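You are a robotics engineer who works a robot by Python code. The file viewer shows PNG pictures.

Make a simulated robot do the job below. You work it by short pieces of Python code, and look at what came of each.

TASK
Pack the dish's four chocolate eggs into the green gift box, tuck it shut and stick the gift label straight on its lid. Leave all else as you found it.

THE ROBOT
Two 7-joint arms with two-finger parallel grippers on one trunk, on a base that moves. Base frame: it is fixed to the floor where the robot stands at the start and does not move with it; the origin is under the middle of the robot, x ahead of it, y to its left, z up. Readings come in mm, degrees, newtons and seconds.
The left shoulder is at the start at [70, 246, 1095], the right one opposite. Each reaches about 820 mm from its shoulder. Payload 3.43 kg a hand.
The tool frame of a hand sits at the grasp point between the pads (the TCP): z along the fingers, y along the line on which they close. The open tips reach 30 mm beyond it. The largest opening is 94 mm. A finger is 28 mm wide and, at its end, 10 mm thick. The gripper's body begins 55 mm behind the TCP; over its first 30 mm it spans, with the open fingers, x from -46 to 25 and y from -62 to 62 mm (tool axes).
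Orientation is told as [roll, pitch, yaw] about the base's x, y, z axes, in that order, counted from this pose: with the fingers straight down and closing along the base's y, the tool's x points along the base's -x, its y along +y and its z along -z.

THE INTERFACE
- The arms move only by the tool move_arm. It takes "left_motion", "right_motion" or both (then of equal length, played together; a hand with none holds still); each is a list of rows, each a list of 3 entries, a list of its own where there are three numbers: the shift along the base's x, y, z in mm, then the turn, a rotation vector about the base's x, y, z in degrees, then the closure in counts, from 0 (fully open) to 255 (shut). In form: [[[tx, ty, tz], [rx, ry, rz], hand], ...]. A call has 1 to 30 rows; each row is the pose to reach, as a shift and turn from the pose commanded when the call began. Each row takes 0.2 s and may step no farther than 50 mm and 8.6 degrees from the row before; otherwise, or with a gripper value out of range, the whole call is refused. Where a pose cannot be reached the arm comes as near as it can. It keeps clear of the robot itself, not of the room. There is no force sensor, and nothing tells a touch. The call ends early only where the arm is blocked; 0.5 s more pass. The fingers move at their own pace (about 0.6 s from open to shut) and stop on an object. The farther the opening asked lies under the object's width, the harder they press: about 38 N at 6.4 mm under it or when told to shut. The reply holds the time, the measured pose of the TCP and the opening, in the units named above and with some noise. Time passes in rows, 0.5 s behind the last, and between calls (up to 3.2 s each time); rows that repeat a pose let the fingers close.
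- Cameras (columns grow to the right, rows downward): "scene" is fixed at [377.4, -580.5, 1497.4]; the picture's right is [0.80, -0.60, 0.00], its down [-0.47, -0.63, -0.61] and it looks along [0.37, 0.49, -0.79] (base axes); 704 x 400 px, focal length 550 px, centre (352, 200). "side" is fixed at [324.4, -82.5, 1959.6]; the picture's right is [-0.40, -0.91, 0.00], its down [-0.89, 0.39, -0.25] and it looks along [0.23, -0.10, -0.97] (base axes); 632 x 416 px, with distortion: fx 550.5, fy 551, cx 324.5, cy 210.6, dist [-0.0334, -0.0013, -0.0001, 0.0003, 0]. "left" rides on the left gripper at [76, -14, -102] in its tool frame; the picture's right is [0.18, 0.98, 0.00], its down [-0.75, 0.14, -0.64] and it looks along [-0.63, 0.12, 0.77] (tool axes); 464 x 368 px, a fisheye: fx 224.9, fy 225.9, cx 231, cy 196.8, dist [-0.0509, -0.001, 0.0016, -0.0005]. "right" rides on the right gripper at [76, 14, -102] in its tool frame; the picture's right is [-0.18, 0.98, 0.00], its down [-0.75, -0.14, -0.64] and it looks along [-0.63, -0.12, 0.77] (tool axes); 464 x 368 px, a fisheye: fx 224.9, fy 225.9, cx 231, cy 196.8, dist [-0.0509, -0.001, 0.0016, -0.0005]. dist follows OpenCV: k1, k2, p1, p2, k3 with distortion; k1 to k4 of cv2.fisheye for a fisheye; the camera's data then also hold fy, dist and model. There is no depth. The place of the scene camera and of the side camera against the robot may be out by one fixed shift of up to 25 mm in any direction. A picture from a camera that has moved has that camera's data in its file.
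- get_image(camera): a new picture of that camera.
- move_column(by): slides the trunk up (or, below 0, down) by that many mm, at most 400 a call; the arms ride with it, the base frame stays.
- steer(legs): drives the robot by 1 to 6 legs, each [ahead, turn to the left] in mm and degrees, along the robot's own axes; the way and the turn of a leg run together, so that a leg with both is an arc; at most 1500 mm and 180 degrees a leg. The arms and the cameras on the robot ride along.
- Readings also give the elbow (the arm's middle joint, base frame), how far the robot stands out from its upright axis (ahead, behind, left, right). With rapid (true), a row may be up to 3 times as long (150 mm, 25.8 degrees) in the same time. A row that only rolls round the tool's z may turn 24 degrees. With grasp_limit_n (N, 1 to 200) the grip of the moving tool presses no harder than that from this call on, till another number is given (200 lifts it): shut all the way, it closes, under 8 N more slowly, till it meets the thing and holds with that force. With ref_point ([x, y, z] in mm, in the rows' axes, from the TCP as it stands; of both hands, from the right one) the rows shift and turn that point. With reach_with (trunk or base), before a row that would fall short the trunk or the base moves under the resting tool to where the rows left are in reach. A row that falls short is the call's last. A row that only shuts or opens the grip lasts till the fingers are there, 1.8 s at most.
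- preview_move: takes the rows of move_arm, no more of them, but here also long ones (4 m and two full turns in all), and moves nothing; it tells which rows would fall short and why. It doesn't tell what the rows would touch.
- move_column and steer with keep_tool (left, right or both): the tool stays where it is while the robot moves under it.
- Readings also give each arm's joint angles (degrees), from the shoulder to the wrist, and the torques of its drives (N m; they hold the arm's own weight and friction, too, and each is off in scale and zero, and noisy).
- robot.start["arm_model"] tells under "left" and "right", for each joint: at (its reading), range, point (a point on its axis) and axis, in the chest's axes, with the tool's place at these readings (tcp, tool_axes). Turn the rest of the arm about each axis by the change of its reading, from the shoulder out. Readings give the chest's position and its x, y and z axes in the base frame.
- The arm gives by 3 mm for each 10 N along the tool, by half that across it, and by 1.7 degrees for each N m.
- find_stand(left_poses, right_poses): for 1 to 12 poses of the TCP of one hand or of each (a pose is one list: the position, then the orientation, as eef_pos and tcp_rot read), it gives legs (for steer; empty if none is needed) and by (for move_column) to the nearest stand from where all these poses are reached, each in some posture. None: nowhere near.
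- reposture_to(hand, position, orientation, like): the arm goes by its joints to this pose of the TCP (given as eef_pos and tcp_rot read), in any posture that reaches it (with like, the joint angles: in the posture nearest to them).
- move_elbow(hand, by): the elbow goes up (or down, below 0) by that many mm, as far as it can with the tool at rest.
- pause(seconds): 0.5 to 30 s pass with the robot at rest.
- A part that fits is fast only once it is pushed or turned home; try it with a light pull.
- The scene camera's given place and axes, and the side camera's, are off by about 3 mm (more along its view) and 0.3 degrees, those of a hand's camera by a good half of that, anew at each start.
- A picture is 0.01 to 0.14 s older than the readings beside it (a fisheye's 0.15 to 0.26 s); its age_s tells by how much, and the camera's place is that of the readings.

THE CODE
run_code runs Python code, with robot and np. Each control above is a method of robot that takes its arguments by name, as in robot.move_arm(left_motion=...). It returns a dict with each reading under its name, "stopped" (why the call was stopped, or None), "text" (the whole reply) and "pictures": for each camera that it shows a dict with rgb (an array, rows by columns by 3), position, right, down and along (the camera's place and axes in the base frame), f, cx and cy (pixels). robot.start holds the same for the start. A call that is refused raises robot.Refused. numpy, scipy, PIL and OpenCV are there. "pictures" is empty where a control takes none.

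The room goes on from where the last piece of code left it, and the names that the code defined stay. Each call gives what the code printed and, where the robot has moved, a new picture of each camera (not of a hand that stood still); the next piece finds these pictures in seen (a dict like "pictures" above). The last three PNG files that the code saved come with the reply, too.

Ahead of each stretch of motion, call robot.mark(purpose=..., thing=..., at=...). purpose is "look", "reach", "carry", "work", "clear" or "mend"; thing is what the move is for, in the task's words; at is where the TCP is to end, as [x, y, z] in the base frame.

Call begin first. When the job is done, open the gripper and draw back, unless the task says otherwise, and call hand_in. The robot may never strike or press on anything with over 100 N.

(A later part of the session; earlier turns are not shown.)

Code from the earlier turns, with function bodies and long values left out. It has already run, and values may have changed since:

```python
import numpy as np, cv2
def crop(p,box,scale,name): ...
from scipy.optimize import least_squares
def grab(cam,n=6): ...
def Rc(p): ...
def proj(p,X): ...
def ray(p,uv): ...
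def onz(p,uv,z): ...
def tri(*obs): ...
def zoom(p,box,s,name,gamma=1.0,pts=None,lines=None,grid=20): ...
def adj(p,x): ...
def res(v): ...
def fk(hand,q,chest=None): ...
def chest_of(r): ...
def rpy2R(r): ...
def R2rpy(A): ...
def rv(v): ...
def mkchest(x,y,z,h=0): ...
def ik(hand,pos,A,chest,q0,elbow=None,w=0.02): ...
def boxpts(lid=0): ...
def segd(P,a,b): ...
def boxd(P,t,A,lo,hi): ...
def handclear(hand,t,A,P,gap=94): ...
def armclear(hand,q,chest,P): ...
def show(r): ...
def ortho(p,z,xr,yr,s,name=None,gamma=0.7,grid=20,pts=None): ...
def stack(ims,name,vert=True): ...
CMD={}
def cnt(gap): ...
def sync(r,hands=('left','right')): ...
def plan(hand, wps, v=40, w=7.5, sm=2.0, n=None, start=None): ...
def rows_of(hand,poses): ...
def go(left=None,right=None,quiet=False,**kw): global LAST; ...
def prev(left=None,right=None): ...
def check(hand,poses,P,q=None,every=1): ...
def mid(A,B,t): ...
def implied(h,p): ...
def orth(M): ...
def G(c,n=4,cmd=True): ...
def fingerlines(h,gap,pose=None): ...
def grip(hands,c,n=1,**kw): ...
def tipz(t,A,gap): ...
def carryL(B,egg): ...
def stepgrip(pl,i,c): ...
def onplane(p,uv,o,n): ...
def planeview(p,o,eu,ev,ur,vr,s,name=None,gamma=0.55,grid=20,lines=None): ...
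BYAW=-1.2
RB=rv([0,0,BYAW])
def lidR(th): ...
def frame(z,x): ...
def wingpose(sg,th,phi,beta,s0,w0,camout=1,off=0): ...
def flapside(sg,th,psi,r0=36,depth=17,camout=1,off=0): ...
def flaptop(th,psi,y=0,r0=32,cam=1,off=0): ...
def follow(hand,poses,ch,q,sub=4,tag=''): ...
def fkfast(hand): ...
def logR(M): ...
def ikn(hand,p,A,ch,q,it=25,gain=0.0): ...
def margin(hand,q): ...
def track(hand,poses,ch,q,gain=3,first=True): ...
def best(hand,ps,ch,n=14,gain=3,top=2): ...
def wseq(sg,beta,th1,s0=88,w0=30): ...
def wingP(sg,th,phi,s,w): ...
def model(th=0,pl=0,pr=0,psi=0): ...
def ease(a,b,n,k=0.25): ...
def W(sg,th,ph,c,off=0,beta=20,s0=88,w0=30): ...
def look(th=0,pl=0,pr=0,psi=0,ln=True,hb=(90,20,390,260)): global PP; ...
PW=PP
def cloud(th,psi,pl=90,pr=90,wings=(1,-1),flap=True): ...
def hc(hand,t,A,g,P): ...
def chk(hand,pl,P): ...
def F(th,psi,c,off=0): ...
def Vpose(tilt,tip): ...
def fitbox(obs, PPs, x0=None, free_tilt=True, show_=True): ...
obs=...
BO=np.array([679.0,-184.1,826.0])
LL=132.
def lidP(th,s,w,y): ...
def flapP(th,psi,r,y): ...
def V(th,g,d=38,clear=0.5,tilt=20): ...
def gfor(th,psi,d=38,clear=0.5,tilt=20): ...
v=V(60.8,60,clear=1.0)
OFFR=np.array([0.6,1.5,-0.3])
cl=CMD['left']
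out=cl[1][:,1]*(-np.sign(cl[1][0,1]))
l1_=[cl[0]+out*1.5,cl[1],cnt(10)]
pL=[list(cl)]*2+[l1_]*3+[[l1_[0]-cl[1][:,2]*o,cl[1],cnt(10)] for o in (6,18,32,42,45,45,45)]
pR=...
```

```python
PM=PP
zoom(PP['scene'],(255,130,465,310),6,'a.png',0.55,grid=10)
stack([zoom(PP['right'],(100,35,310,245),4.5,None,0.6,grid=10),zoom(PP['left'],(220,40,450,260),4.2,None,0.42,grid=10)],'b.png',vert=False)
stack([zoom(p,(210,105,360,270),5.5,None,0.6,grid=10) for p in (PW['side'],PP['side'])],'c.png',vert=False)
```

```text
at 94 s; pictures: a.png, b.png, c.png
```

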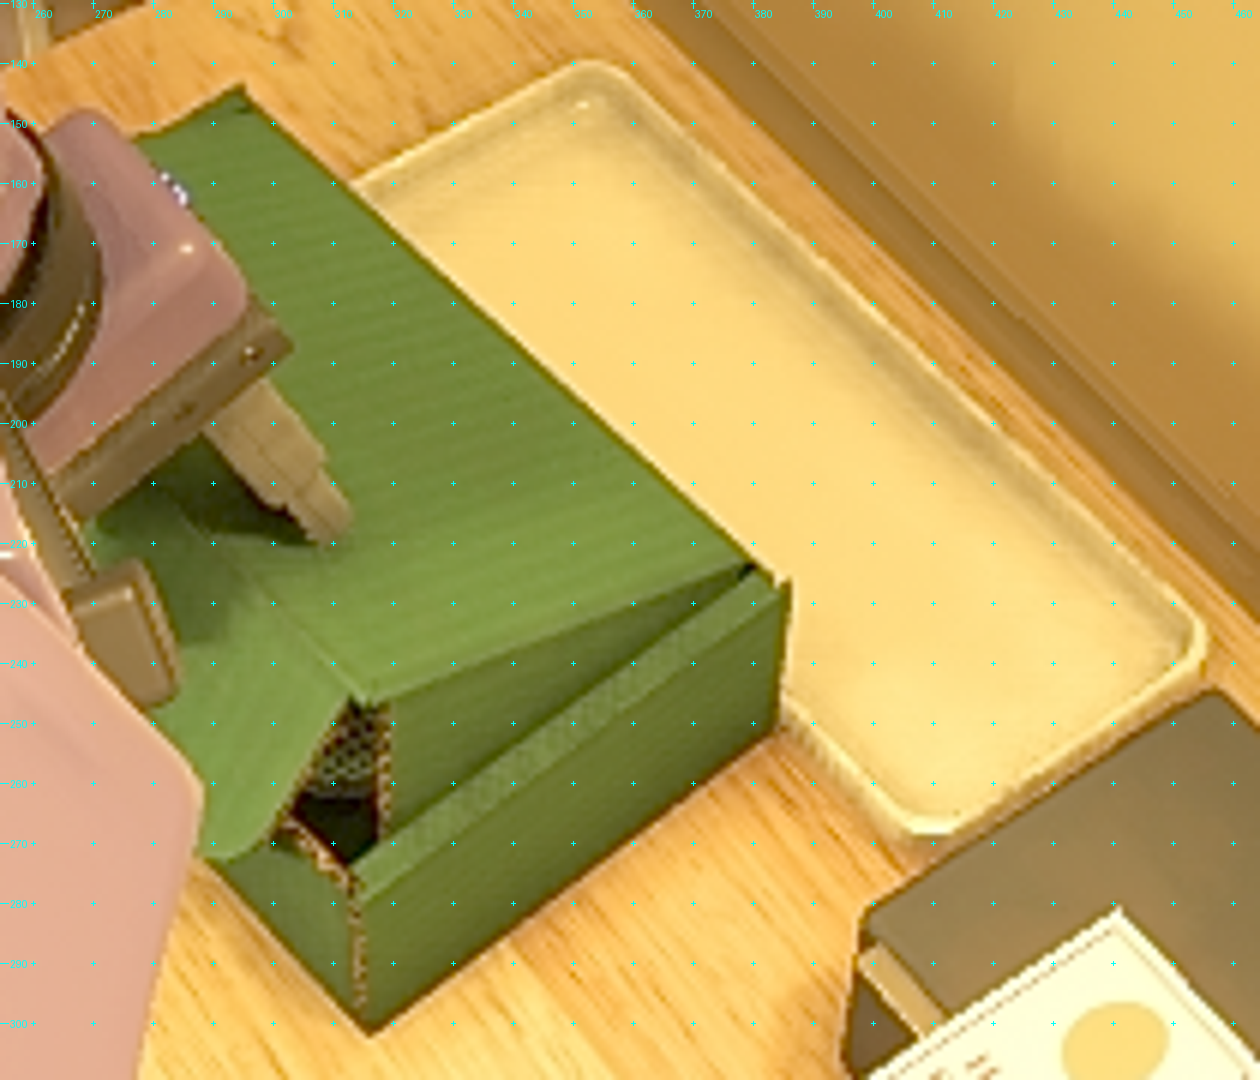

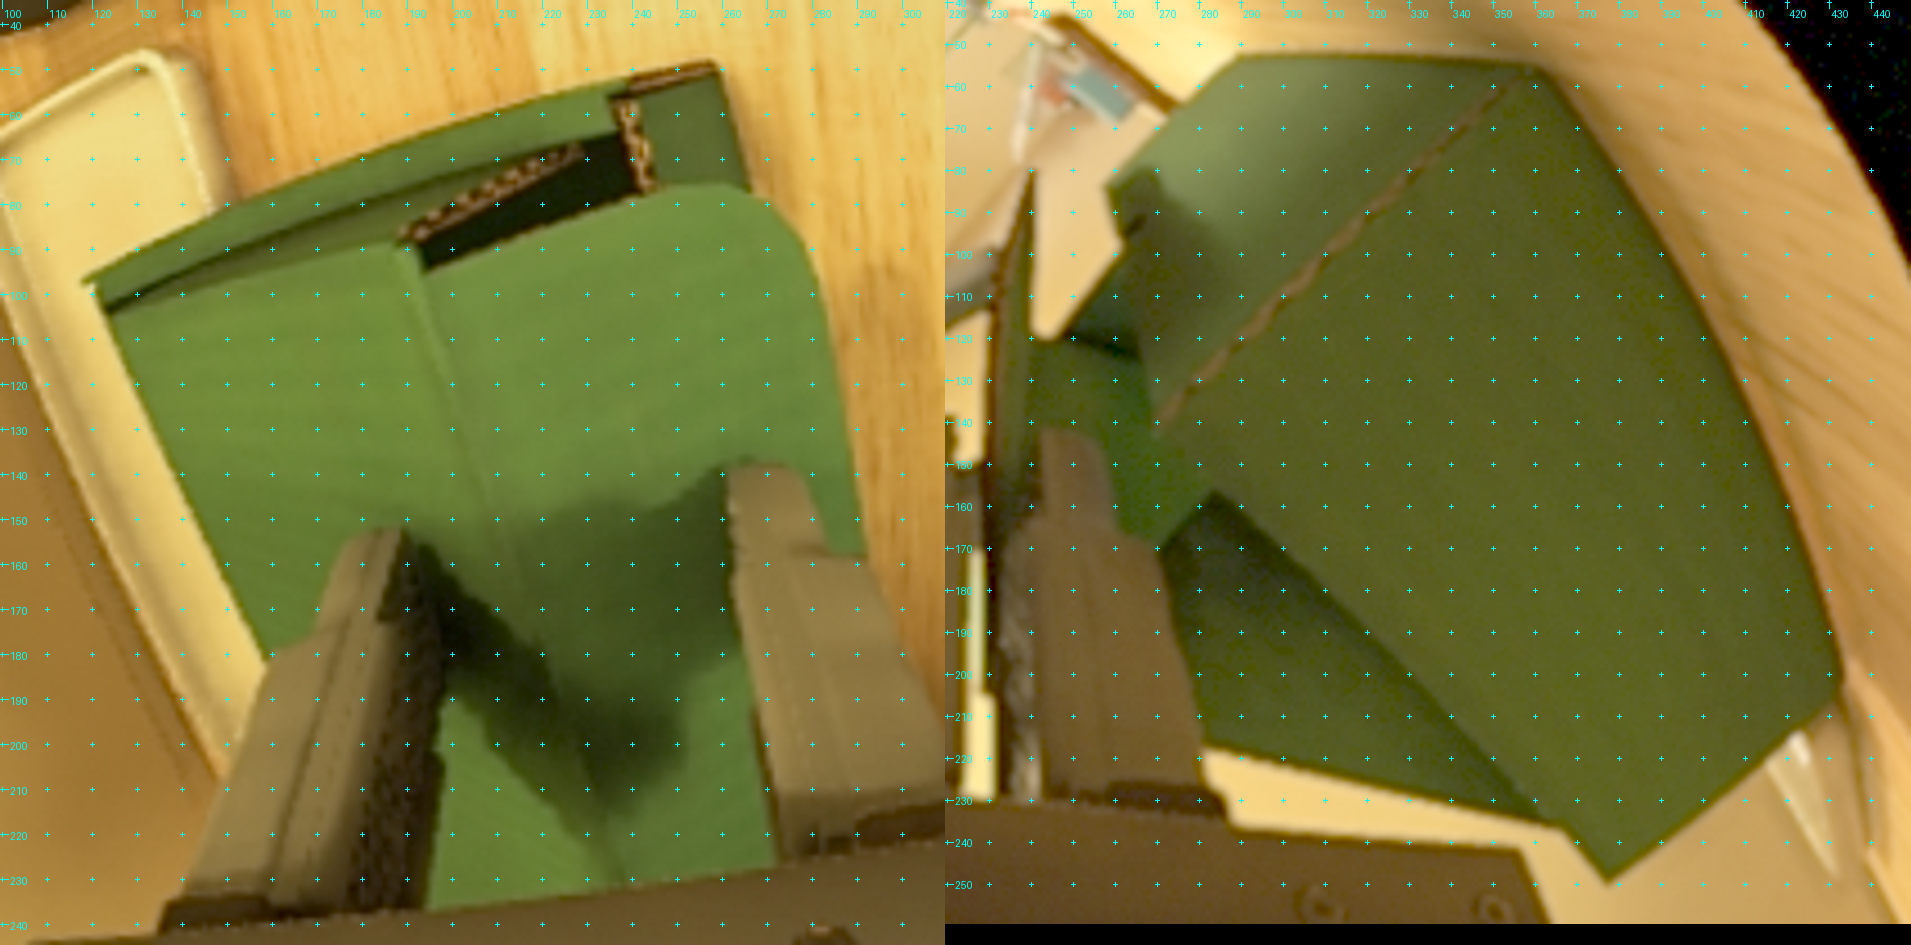

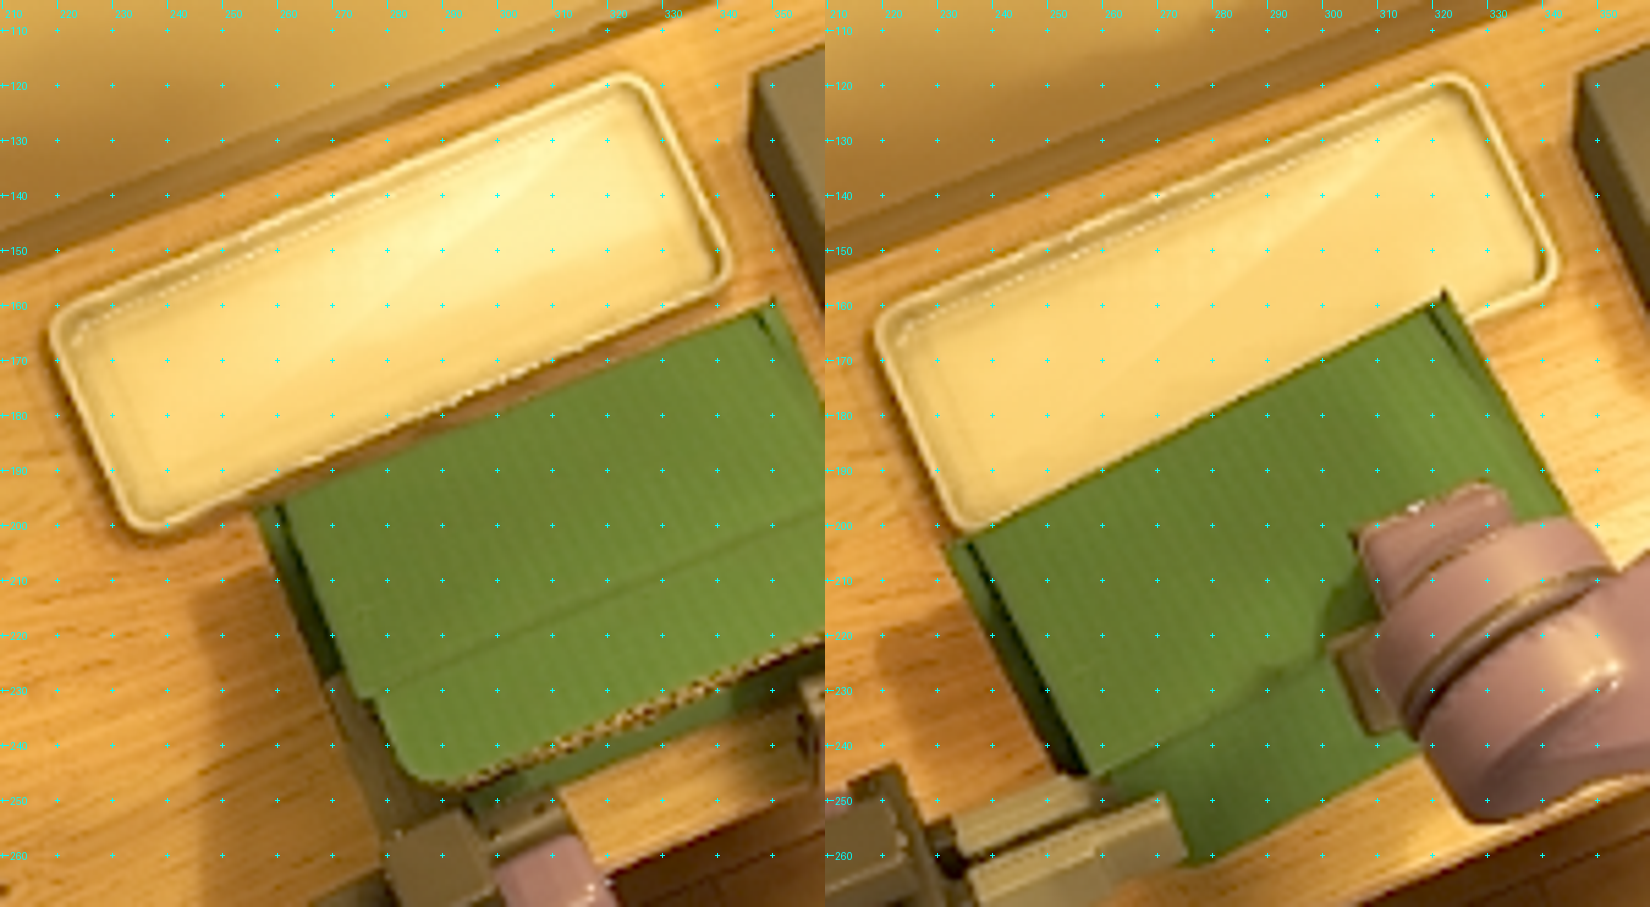

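```python
obs={'left':dict(FLt=(269,143),FLb=(361,55),BLt=(377.5,249.5),BLb=(433.5,205),FRt=(257.5,83.5),FRb=(289,53)),
'right':dict(FRt=(239,52),FRb=(258,48),BRt=(117.5,97),lidR=(188,88.5)),
'scene':dict(FRt=(314,279.5),FRb=(316.3,302),BRt=(386.3,226),BRb=(384.5,251),BLt=(294.7,143.5),lidR=(316,247.3)),
'side':dict(BRt=(322.3,157),BLt=(231.5,203.3))}
x0=np.r_[694,-135,826,0,0,4,60,109,133,67,132,np.zeros(12)]
x=fitbox(obs,PP,x0)
BO=x[:3].copy(); BYAW=x[5]; RB=rv([0,0,BYAW]); TH=x[6]
CC={'left':adj(PP['left'],x[11:17]),'right':adj(PP['right'],x[17:23]),'scene':PP['scene'],'side':PP['side']}
for ps in (85,):
    M=model(TH,90,90,ps)
    stack([zoom(CC['right'],(100,35,310,245),4,None,0.6,lines=M,grid=0),zoom(CC['left'],(190,40,420,260),4,None,0.42,lines=M,grid=0)],'b.png',vert=False)
    zoom(CC['scene'],(255,130,465,310),5,'a.png',0.55,lines=M,grid=0)
```

```text
hinge [ 692.8 -134.1  828.3] rot [ 0.8 -0.2  4.5] theta 66.0 dims [109.  133.2  67.1 130.4] cams [ 0.8 -5.  -4.7  0.2  0.2  0.1 -0.2 -2.5  0.1 -0.3  0.3  0. ] cost 17.3
{'FLt': [551.5, -35.9, 829.2], 'FLb': [551.8, -34.9, 762.1], 'FRt': [568.5, -253.1, 826.1], 'FRb': [568.8, -252.1, 759.0], 'BLt': [685.8, -25.4, 829.9], 'BLb': [686.0, -24.4, 762.8], 'BRt': [702.8, -242.6, 826.8], 'BRb': [703.1, -241.6, 759.6], 'lidL': [566.8, -47.5, 883.5], 'lidR': [582.0, -240.9, 880.8]}
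at 94 s; pictures: b.png, a.png
```

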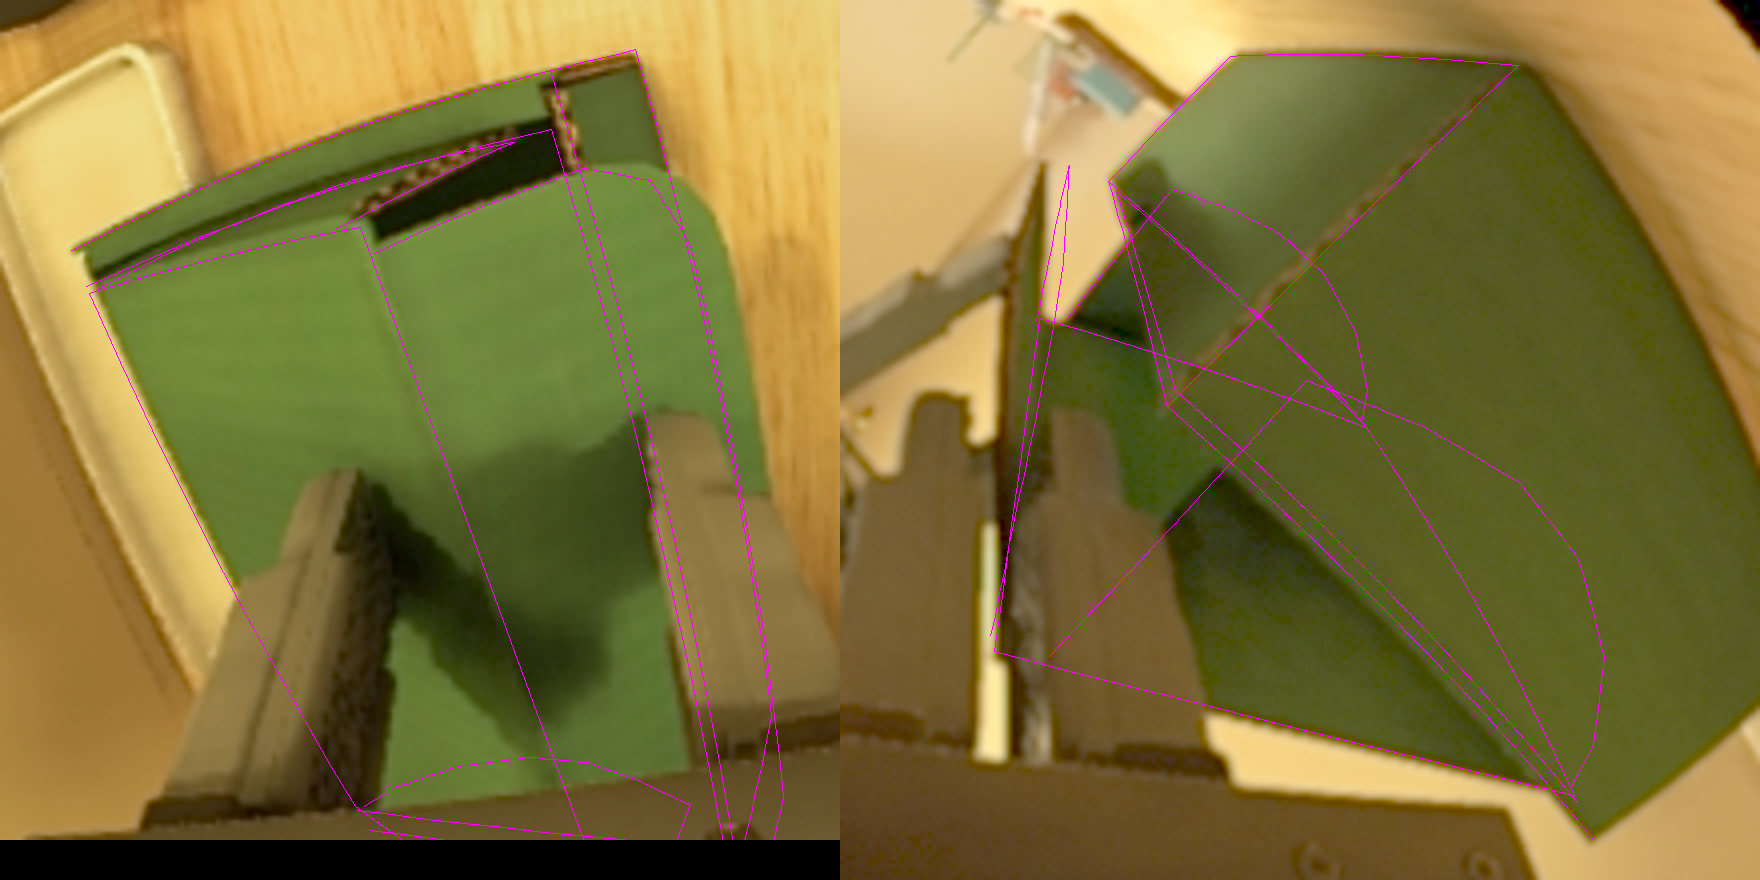

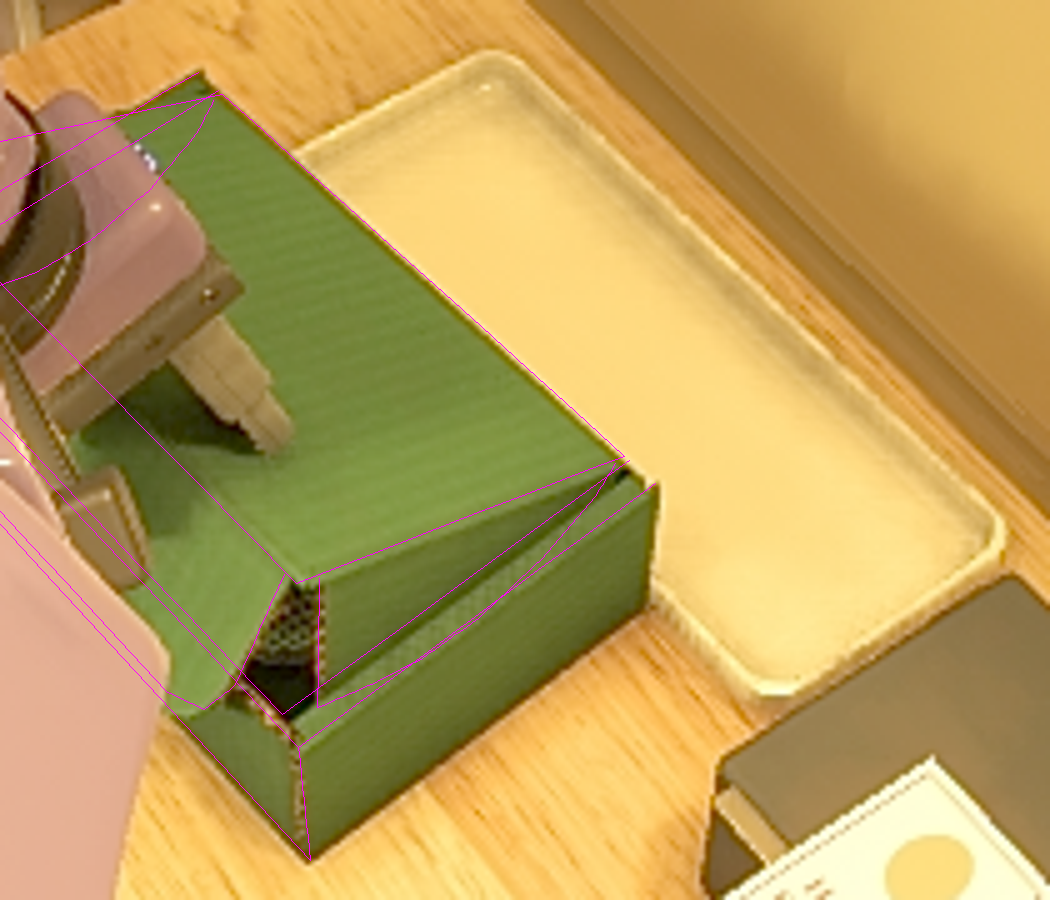

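```python
cr=CMD['right']; cl=CMD['left']
up=cr[0]+[-18,8,62]
pR=plan('right',[(cr[0]-cr[1][:,2]*15,cr[1],cnt(60),12),(up,cr[1],None,30)],sm=1.5); stepgrip(pR,2,cnt(74))
pL=[list(cl)]*2+[[cl[0],cl[1],255]]*4
piv=np.array([567.,cl[0][1],886.5]); ay=rv([0,0,-1.2])[:,1]
mv=[]
for u in ease(0,1,8):
    Q=rv(ay*26*u); mv.append([piv+Q@(cl[0]-piv)+np.array([-3,-25,20])*u,Q@cl[1],255])
print(mv[-1][1][:,0].round(2))
robot.mark(purpose='mend',thing='gift box: slid off its place, set it back by its flap',at=mv[-1][0].round().tolist())
go(pL+mv,pR,grasp_limit_n=22)
BO=np.array([672,-172,826.]); BYAW=-1.2; RB=rv([0,0,BYAW])
look(56,90,90,70)
```

```text
[-0.81  0.02 -0.59]
left t 97.3 pos [542.1, -56.8, 895.2] err [-0.2, 0.5, -2.3] [-0.2, -0.1, -0.4] gap 2.2 q [59, 58, 103, 98, 7, -60, -35] elbow [282, 326, 968]
right t 97.3 pos [548.9, -171.7, 955.4] err [-0.2, 0.5, -0.6] [0.0, 0.2, 0.3] gap 73.7 q [129, 18, 62, 103, -54, -78, 10] elbow [346, -461, 1225]
at 97 s; pictures: scene, right, left, side, a.png, c.png
```

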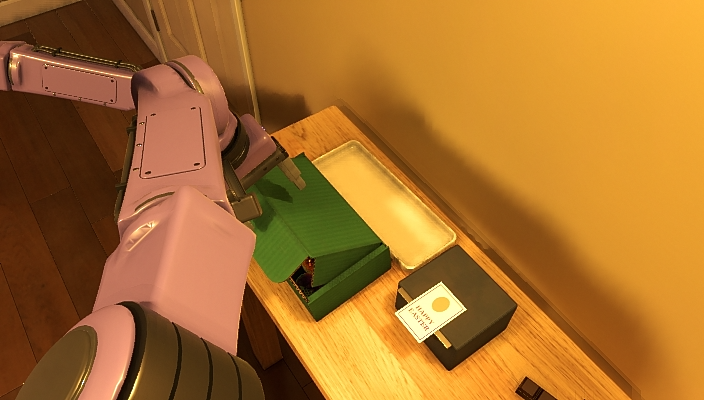

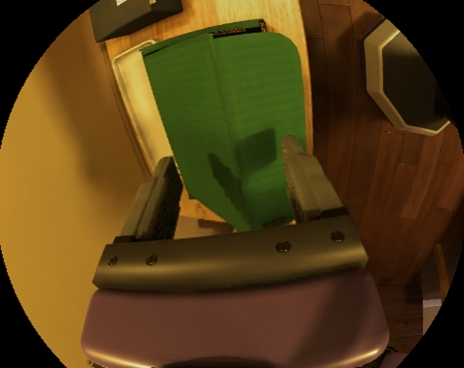

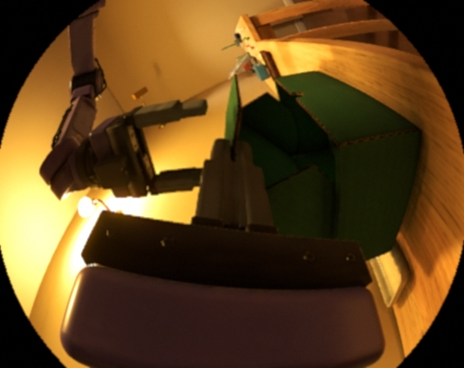

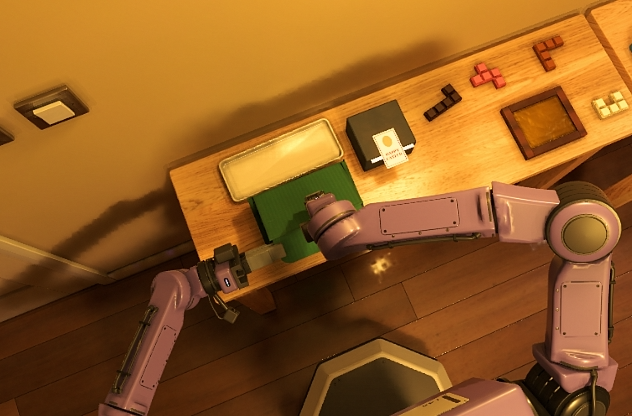

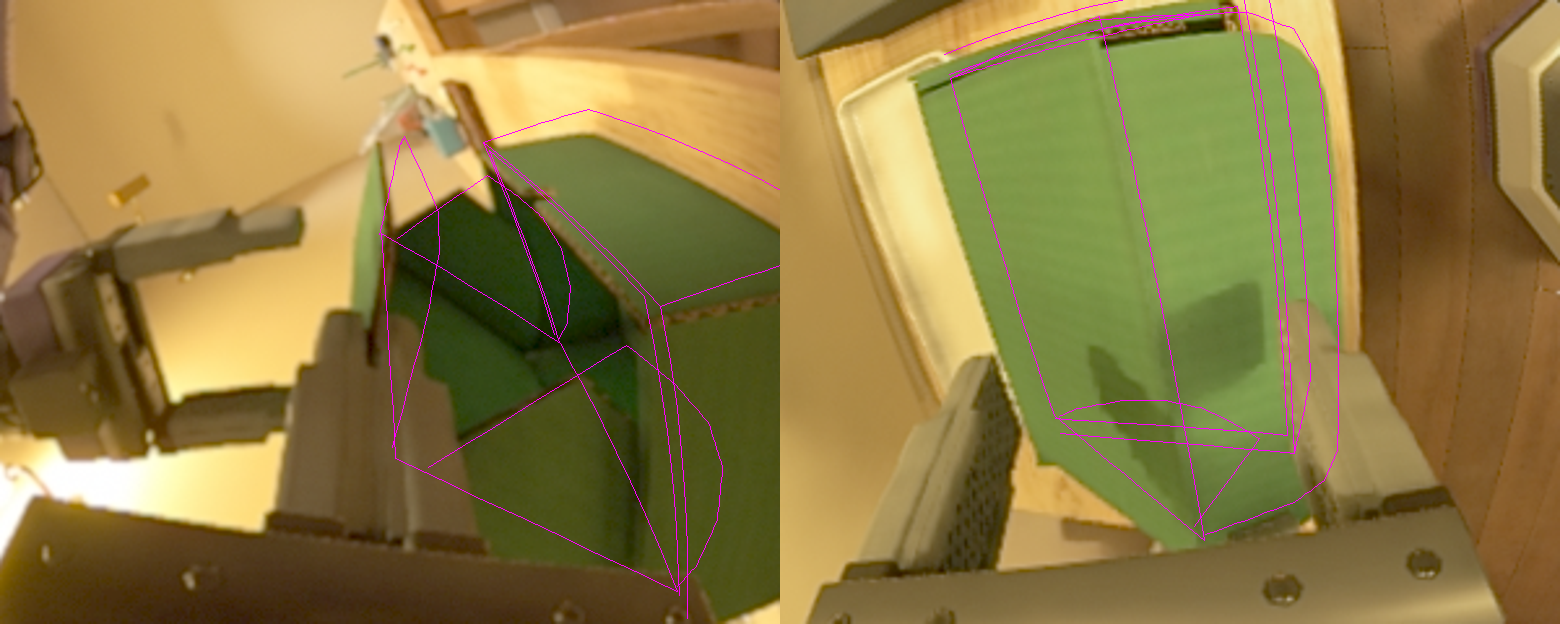

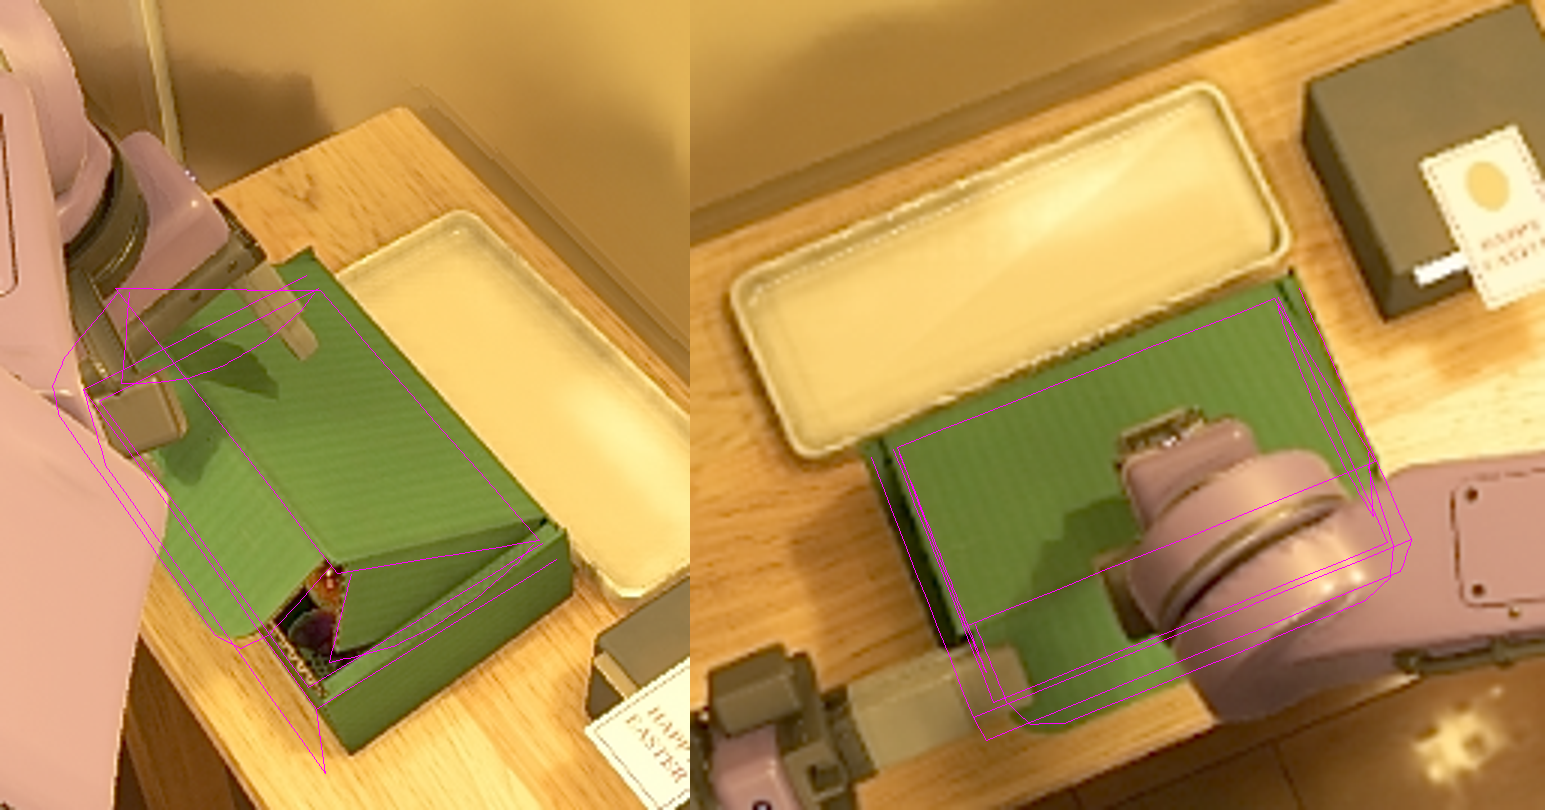

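```python
zoom(PP['scene'],(245,140,405,330),6,'a.png',0.55,grid=10)
stack([zoom(PP['right'],(125,5,315,245),4.2,None,0.6,grid=10),zoom(PP['left'],(215,50,440,280),4.4,None,0.42,grid=10)],'b.png',vert=False)
zoom(PP['side'],(235,145,375,270),7,'c.png',0.6,grid=10)
```

```text
at 97 s; pictures: a.png, b.png, c.png
```

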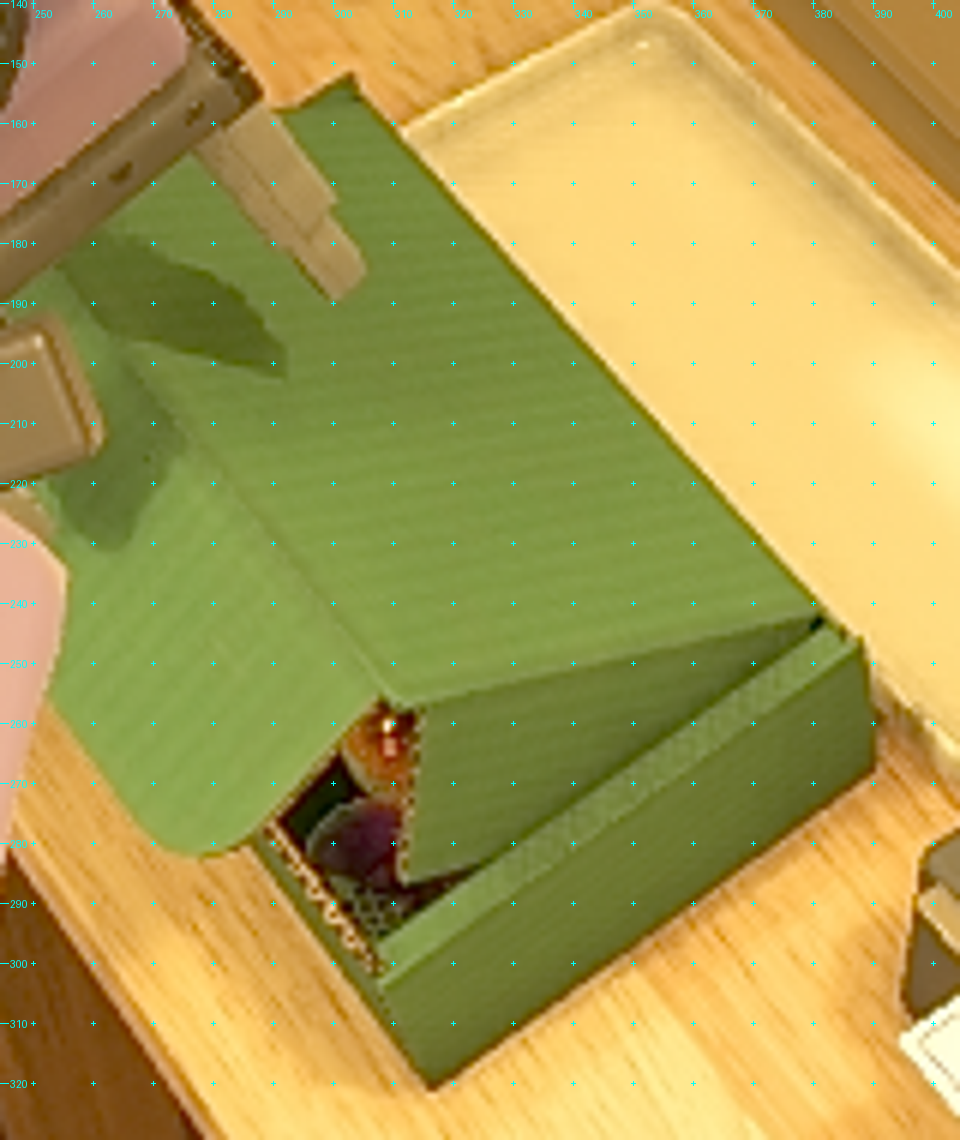

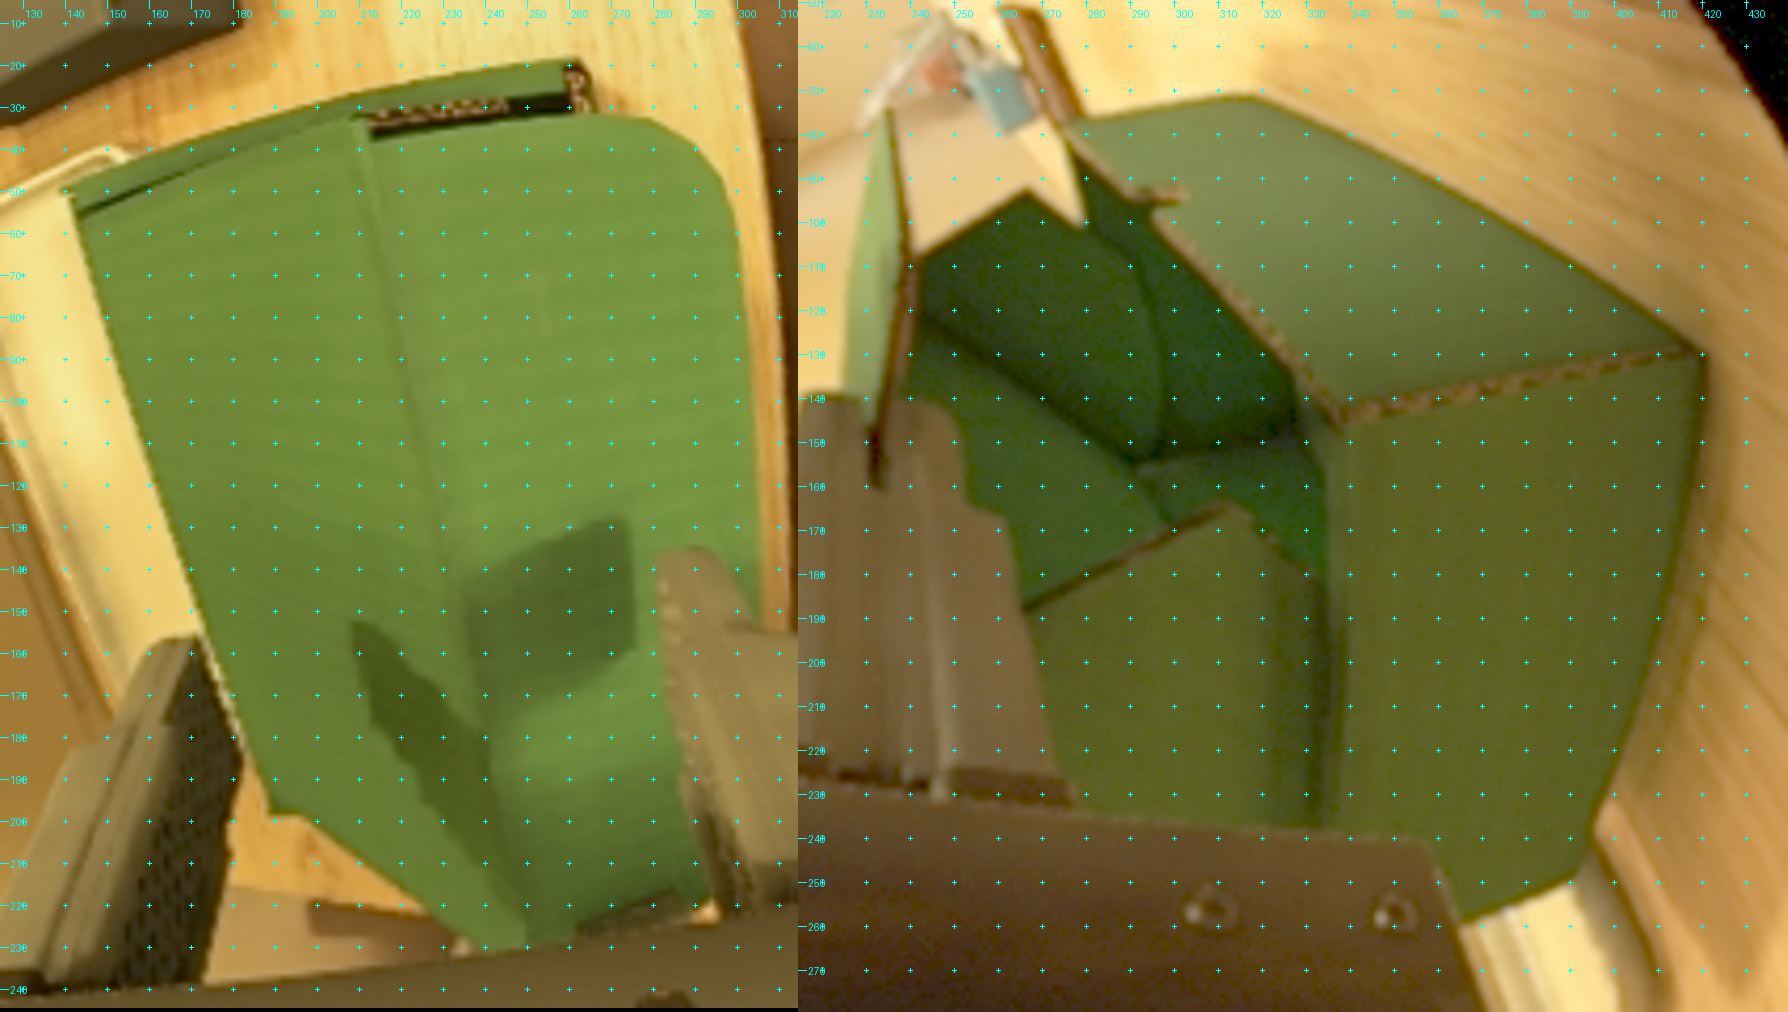

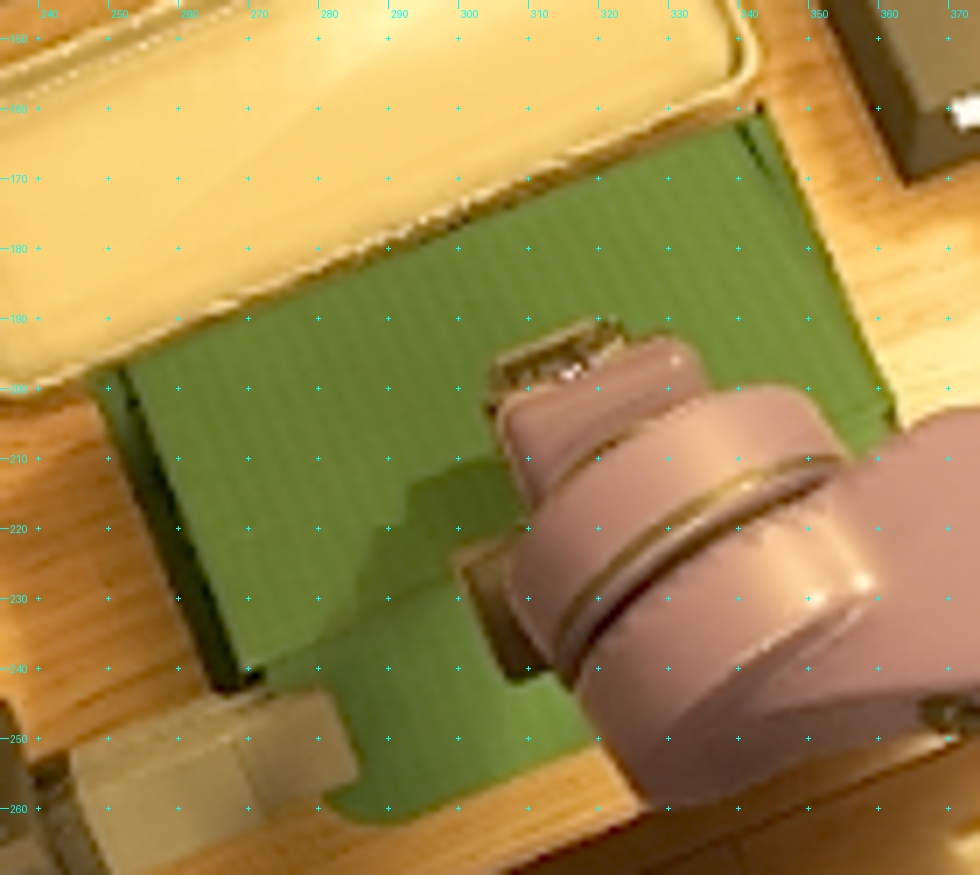

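```python
obs={'left':dict(FLt=(338,147),FLb=(421,129),FRt=(275,77),FRb=(316,71)),
'right':dict(FRt=(262,18.5),BRt=(138.5,49.5),lidR=(208,33),BLt=(189,198.5)),
'scene':dict(FRt=(308.5,303.7),FRb=(316.5,321),BRt=(388,245.5),BRb=(390.3,267.5),BLt=(303,151.5),lidR=(311.5,257.3)),
'side':dict(BRt=(343.3,158.5),BLt=(247,197.5),lidR=(362,203))}
x0=np.r_[678,-170,840,0,-7,-1,55,109,133,67,132,np.zeros(12)]
x=fitbox(obs,PP,x0)
```

```text
hinge [ 676.3 -169.9  844.3] rot [ 0.1 -7.  -0.8] theta 54.3 dims [109.3 133.7  67.  131. ] cams [ 0.4 -0.8 -2.6 -0.  -0.   0.  -0.2 -5.1 -0.8 -0.2  0.1  0.3] cost 17.1
{'FLt': [545.1, -58.9, 828.4], 'FLb': [553.2, -58.8, 761.8], 'FRt': [542.2, -277.4, 827.7], 'FRb': [550.3, -277.3, 761.2], 'BLt': [679.2, -60.7, 844.8], 'BLb': [687.3, -60.6, 778.2], 'BRt': [676.3, -279.2, 844.1], 'BRb': [684.4, -279.1, 777.6], 'lidL': [563.4, -71.6, 908.8], 'lidR': [560.8, -265.6, 908.2]}
at 97 s; pictures: none, as the robot has not moved
```

```python
cl=CMD['left']
pL=[[cl[0]+np.array([13.6,-0.3,-8.6])*u,cl[1],255] for u in ease(0,1,4)]
robot.mark(purpose='mend',thing='gift box: set it flat on the table',at=pL[-1][0].round().tolist())
go(pL)
BO=np.array([685.3,-170,827.]); BYAW=-0.8; RB=rv([0,0,BYAW]); LL=131.5
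look(57,90,90,69)
```

```text
left t 98.5 pos [555.2, -57.0, 889.0] err [-0.7, 0.6, 0.1] [-0.4, -0.2, -0.3] gap 2.2 q [59, 55, 103, 94, 8, -62, -34] elbow [288, 318, 961]
at 99 s; pictures: scene, left, side, a.png, c.png
```

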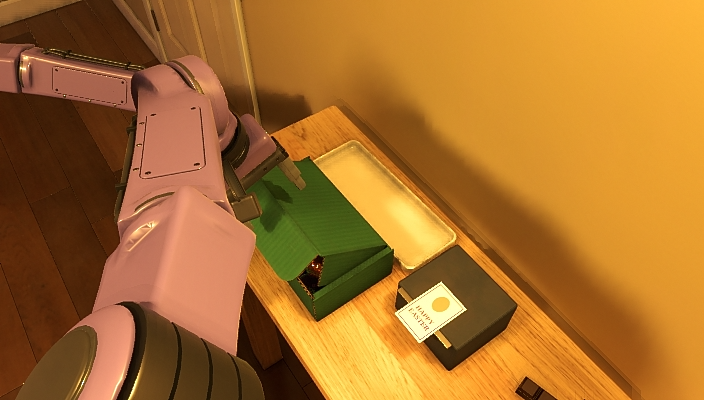

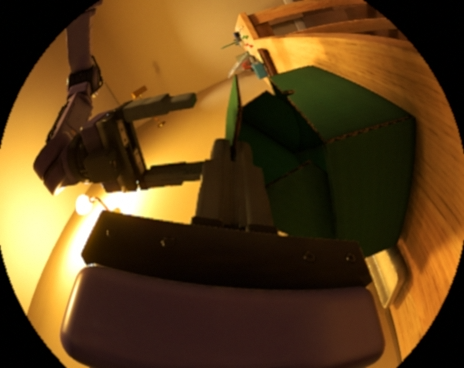

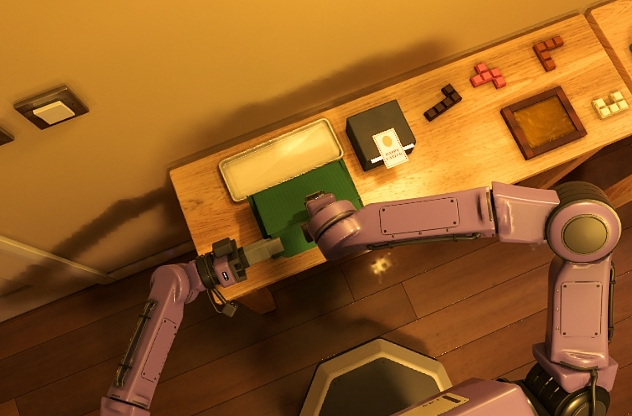

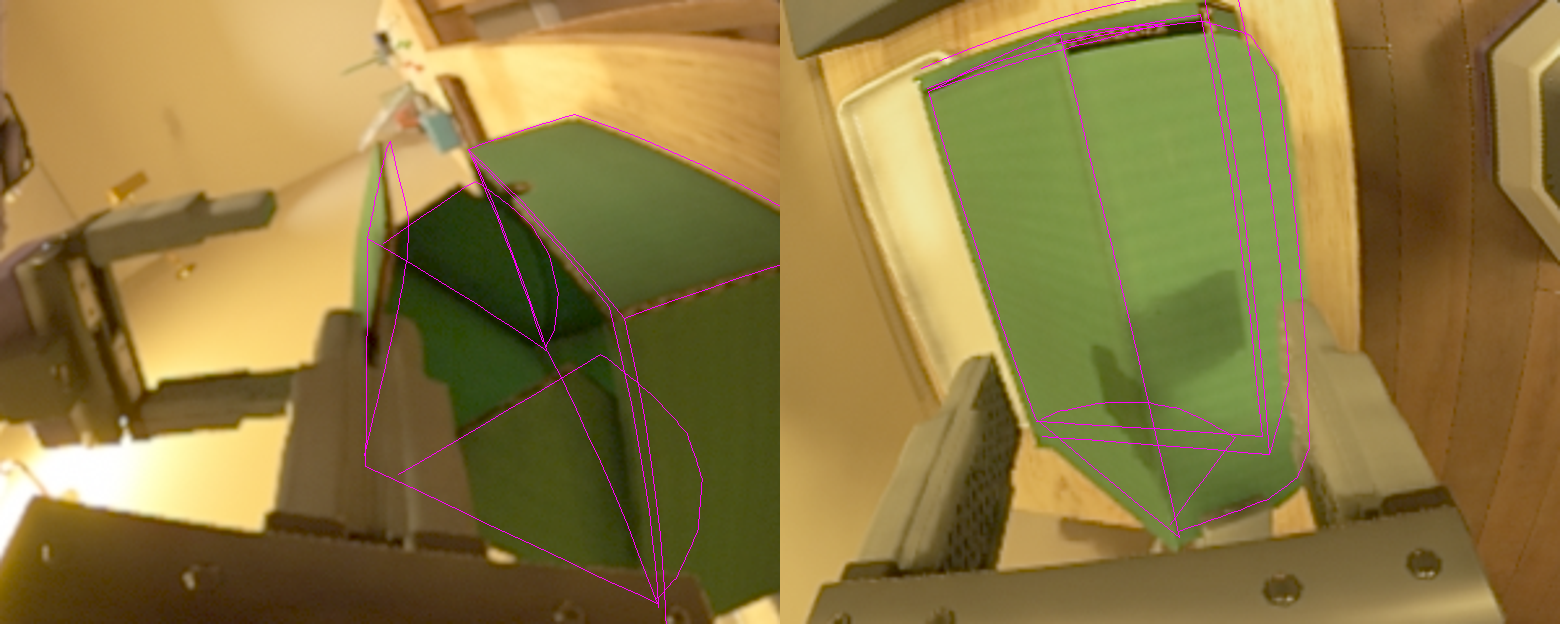

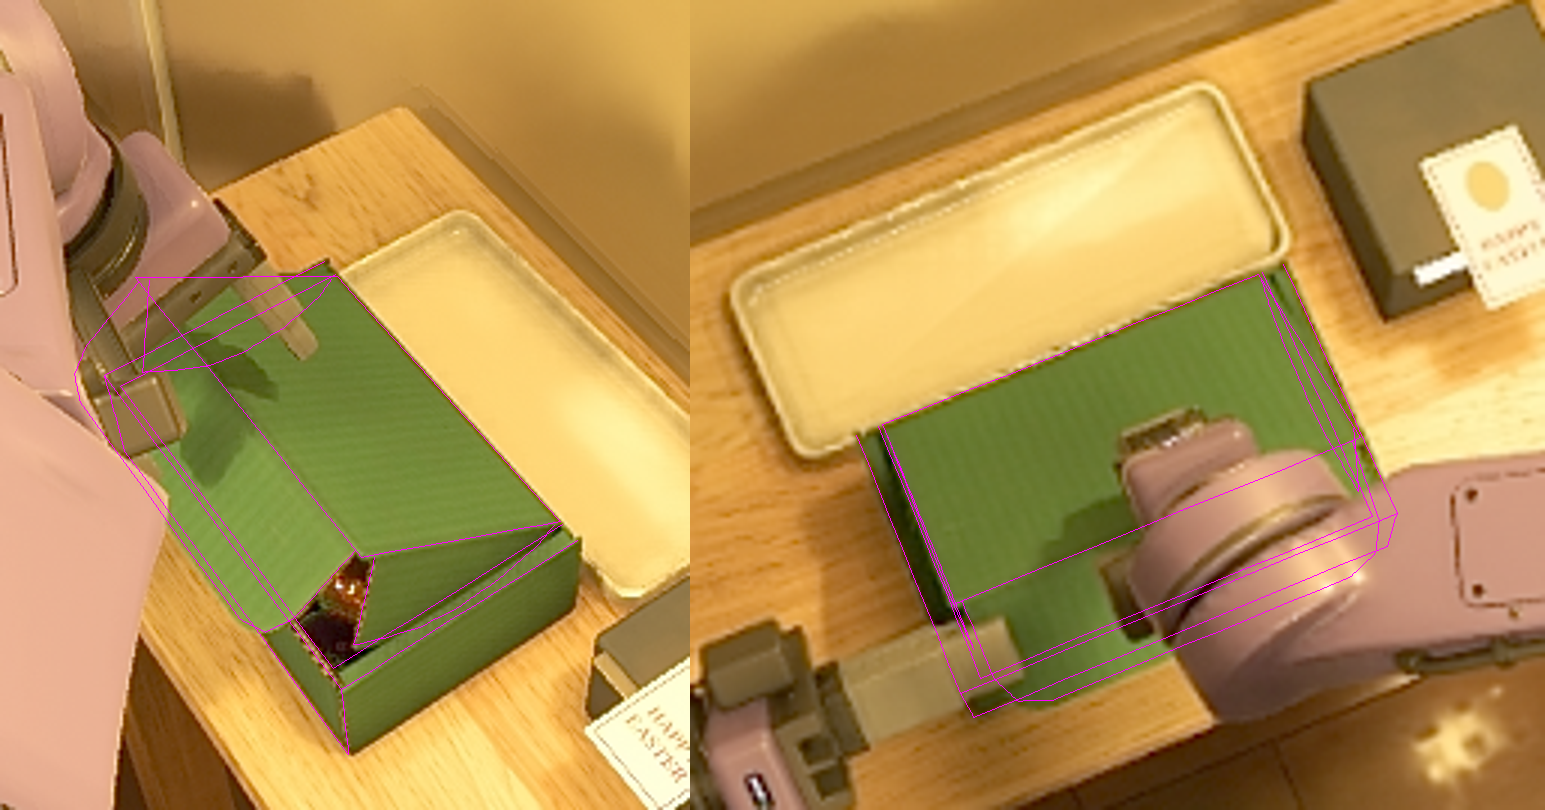

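```python
from scipy.optimize import brentq
OFFR=np.array([0.,2.5,0.])
def V2(th,psi,g=55,r=45,clear=0.8,y=20,thl=None):
    L=lidR(th); f=np.radians(psi); n=L[:,0]*np.cos(f)+L[:,2]*np.sin(f)
    ft=flapP(th,psi,r,y)+1.5*n
    def AA(t): return RB@rv([0,-t,0])@rpy2R([0,0,90])
    t=brentq(lambda t:(ft-g*AA(t)[:,1]-BO)@L[:,0]-1.5-clear,-25,55); A=AA(t)
    return [ft-A[:,1]*g/2-30*A[:,2]+OFFR,A,cnt(g)],t,LL-(ft-g*A[:,1]-BO)@L[:,2]
for ps in (45,60,75,90,100,110): print(ps,np.round(V2(57,ps)[1:],1))
v=V2(57,46)[0]
pR=plan('right',[(v[0]-v[1][:,2]*14,v[1],None,20),(v[0],v[1],None,8)],sm=1.5); stepgrip(pR,0,cnt(55)); pR[0][2]=cnt(55)
for x_ in pR: x_[2]=cnt(55)
cl=CMD['left']; piv=lidP(57,LL,0,0); piv[1]=cl[0][1]; piv[0]+=92*np.sin(np.radians(.8))
print('r of left fingers',(cl[0]-piv)@cl[1][:,0],'off plane',(cl[0]-piv)@cl[1][:,1])
mv=[]
for u in ease(0,1,3):
    Q=rv(RB[:,1]*13*u); mv.append([piv+Q@(cl[0]-piv),Q@cl[1],255])
A=mv[-1][1]; out=A[:,1]*np.sign(A[2,1]); o=[mv[-1][0]+out*3,A,cnt(26)]
pL=[list(cl)]*(len(pR)-2)+mv+[o,o]
chk('right',pR,cloud(57,67)); chk('left',[o],cloud(57,54,flap=False)); prev(pL,pR)
robot.mark(purpose='mend',thing="gift box's tuck flap: hand over to the right hand",at=v[0].round().tolist())
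go(pL,pR)
look(57,90,90,54)
zoom(PP['left'],(180,50,340,230),6,'b.png',0.45,grid=0,lines=model(57,90,90,54))
```

```text
45 [ 3.9 11.1]
60 [14.5 13.4]
75 [22.6 18. ]
90 [26.3 26.6]
100 [25.5 35.1]
110 [22.1 45.5]
r of left fingers 22.19612434319696 off plane -4.1153040707203585
   fing [35, 25, 15, 8, 4, 2]
   body [114, 105, 96, 88, 82, 79]
   cam [150, 142, 133, 125, 119, 117]
   wr [139, 131, 122, 114, 108, 105]
   fing [6]
   body [56]
   cam [102]
   wr [87]
preview: every row is in reach
left t 100.5 pos [553.1, -57.9, 895.0] err [0.0, -0.4, -1.5] [-0.4, -0.2, -0.3] gap 26.1 q [62, 56, 100, 96, 10, -61, -23] elbow [288, 319, 975]
right t 100.5 pos [556.2, -146.0, 922.1] err [0.1, -0.3, -0.0] [-0.1, 0.1, -0.1] gap 54.9 q [120, 11, 64, 88, -38, -86, 2] elbow [375, -425, 1191]
at 101 s; pictures: scene, right, left, side, a.png, c.png, b.png
```

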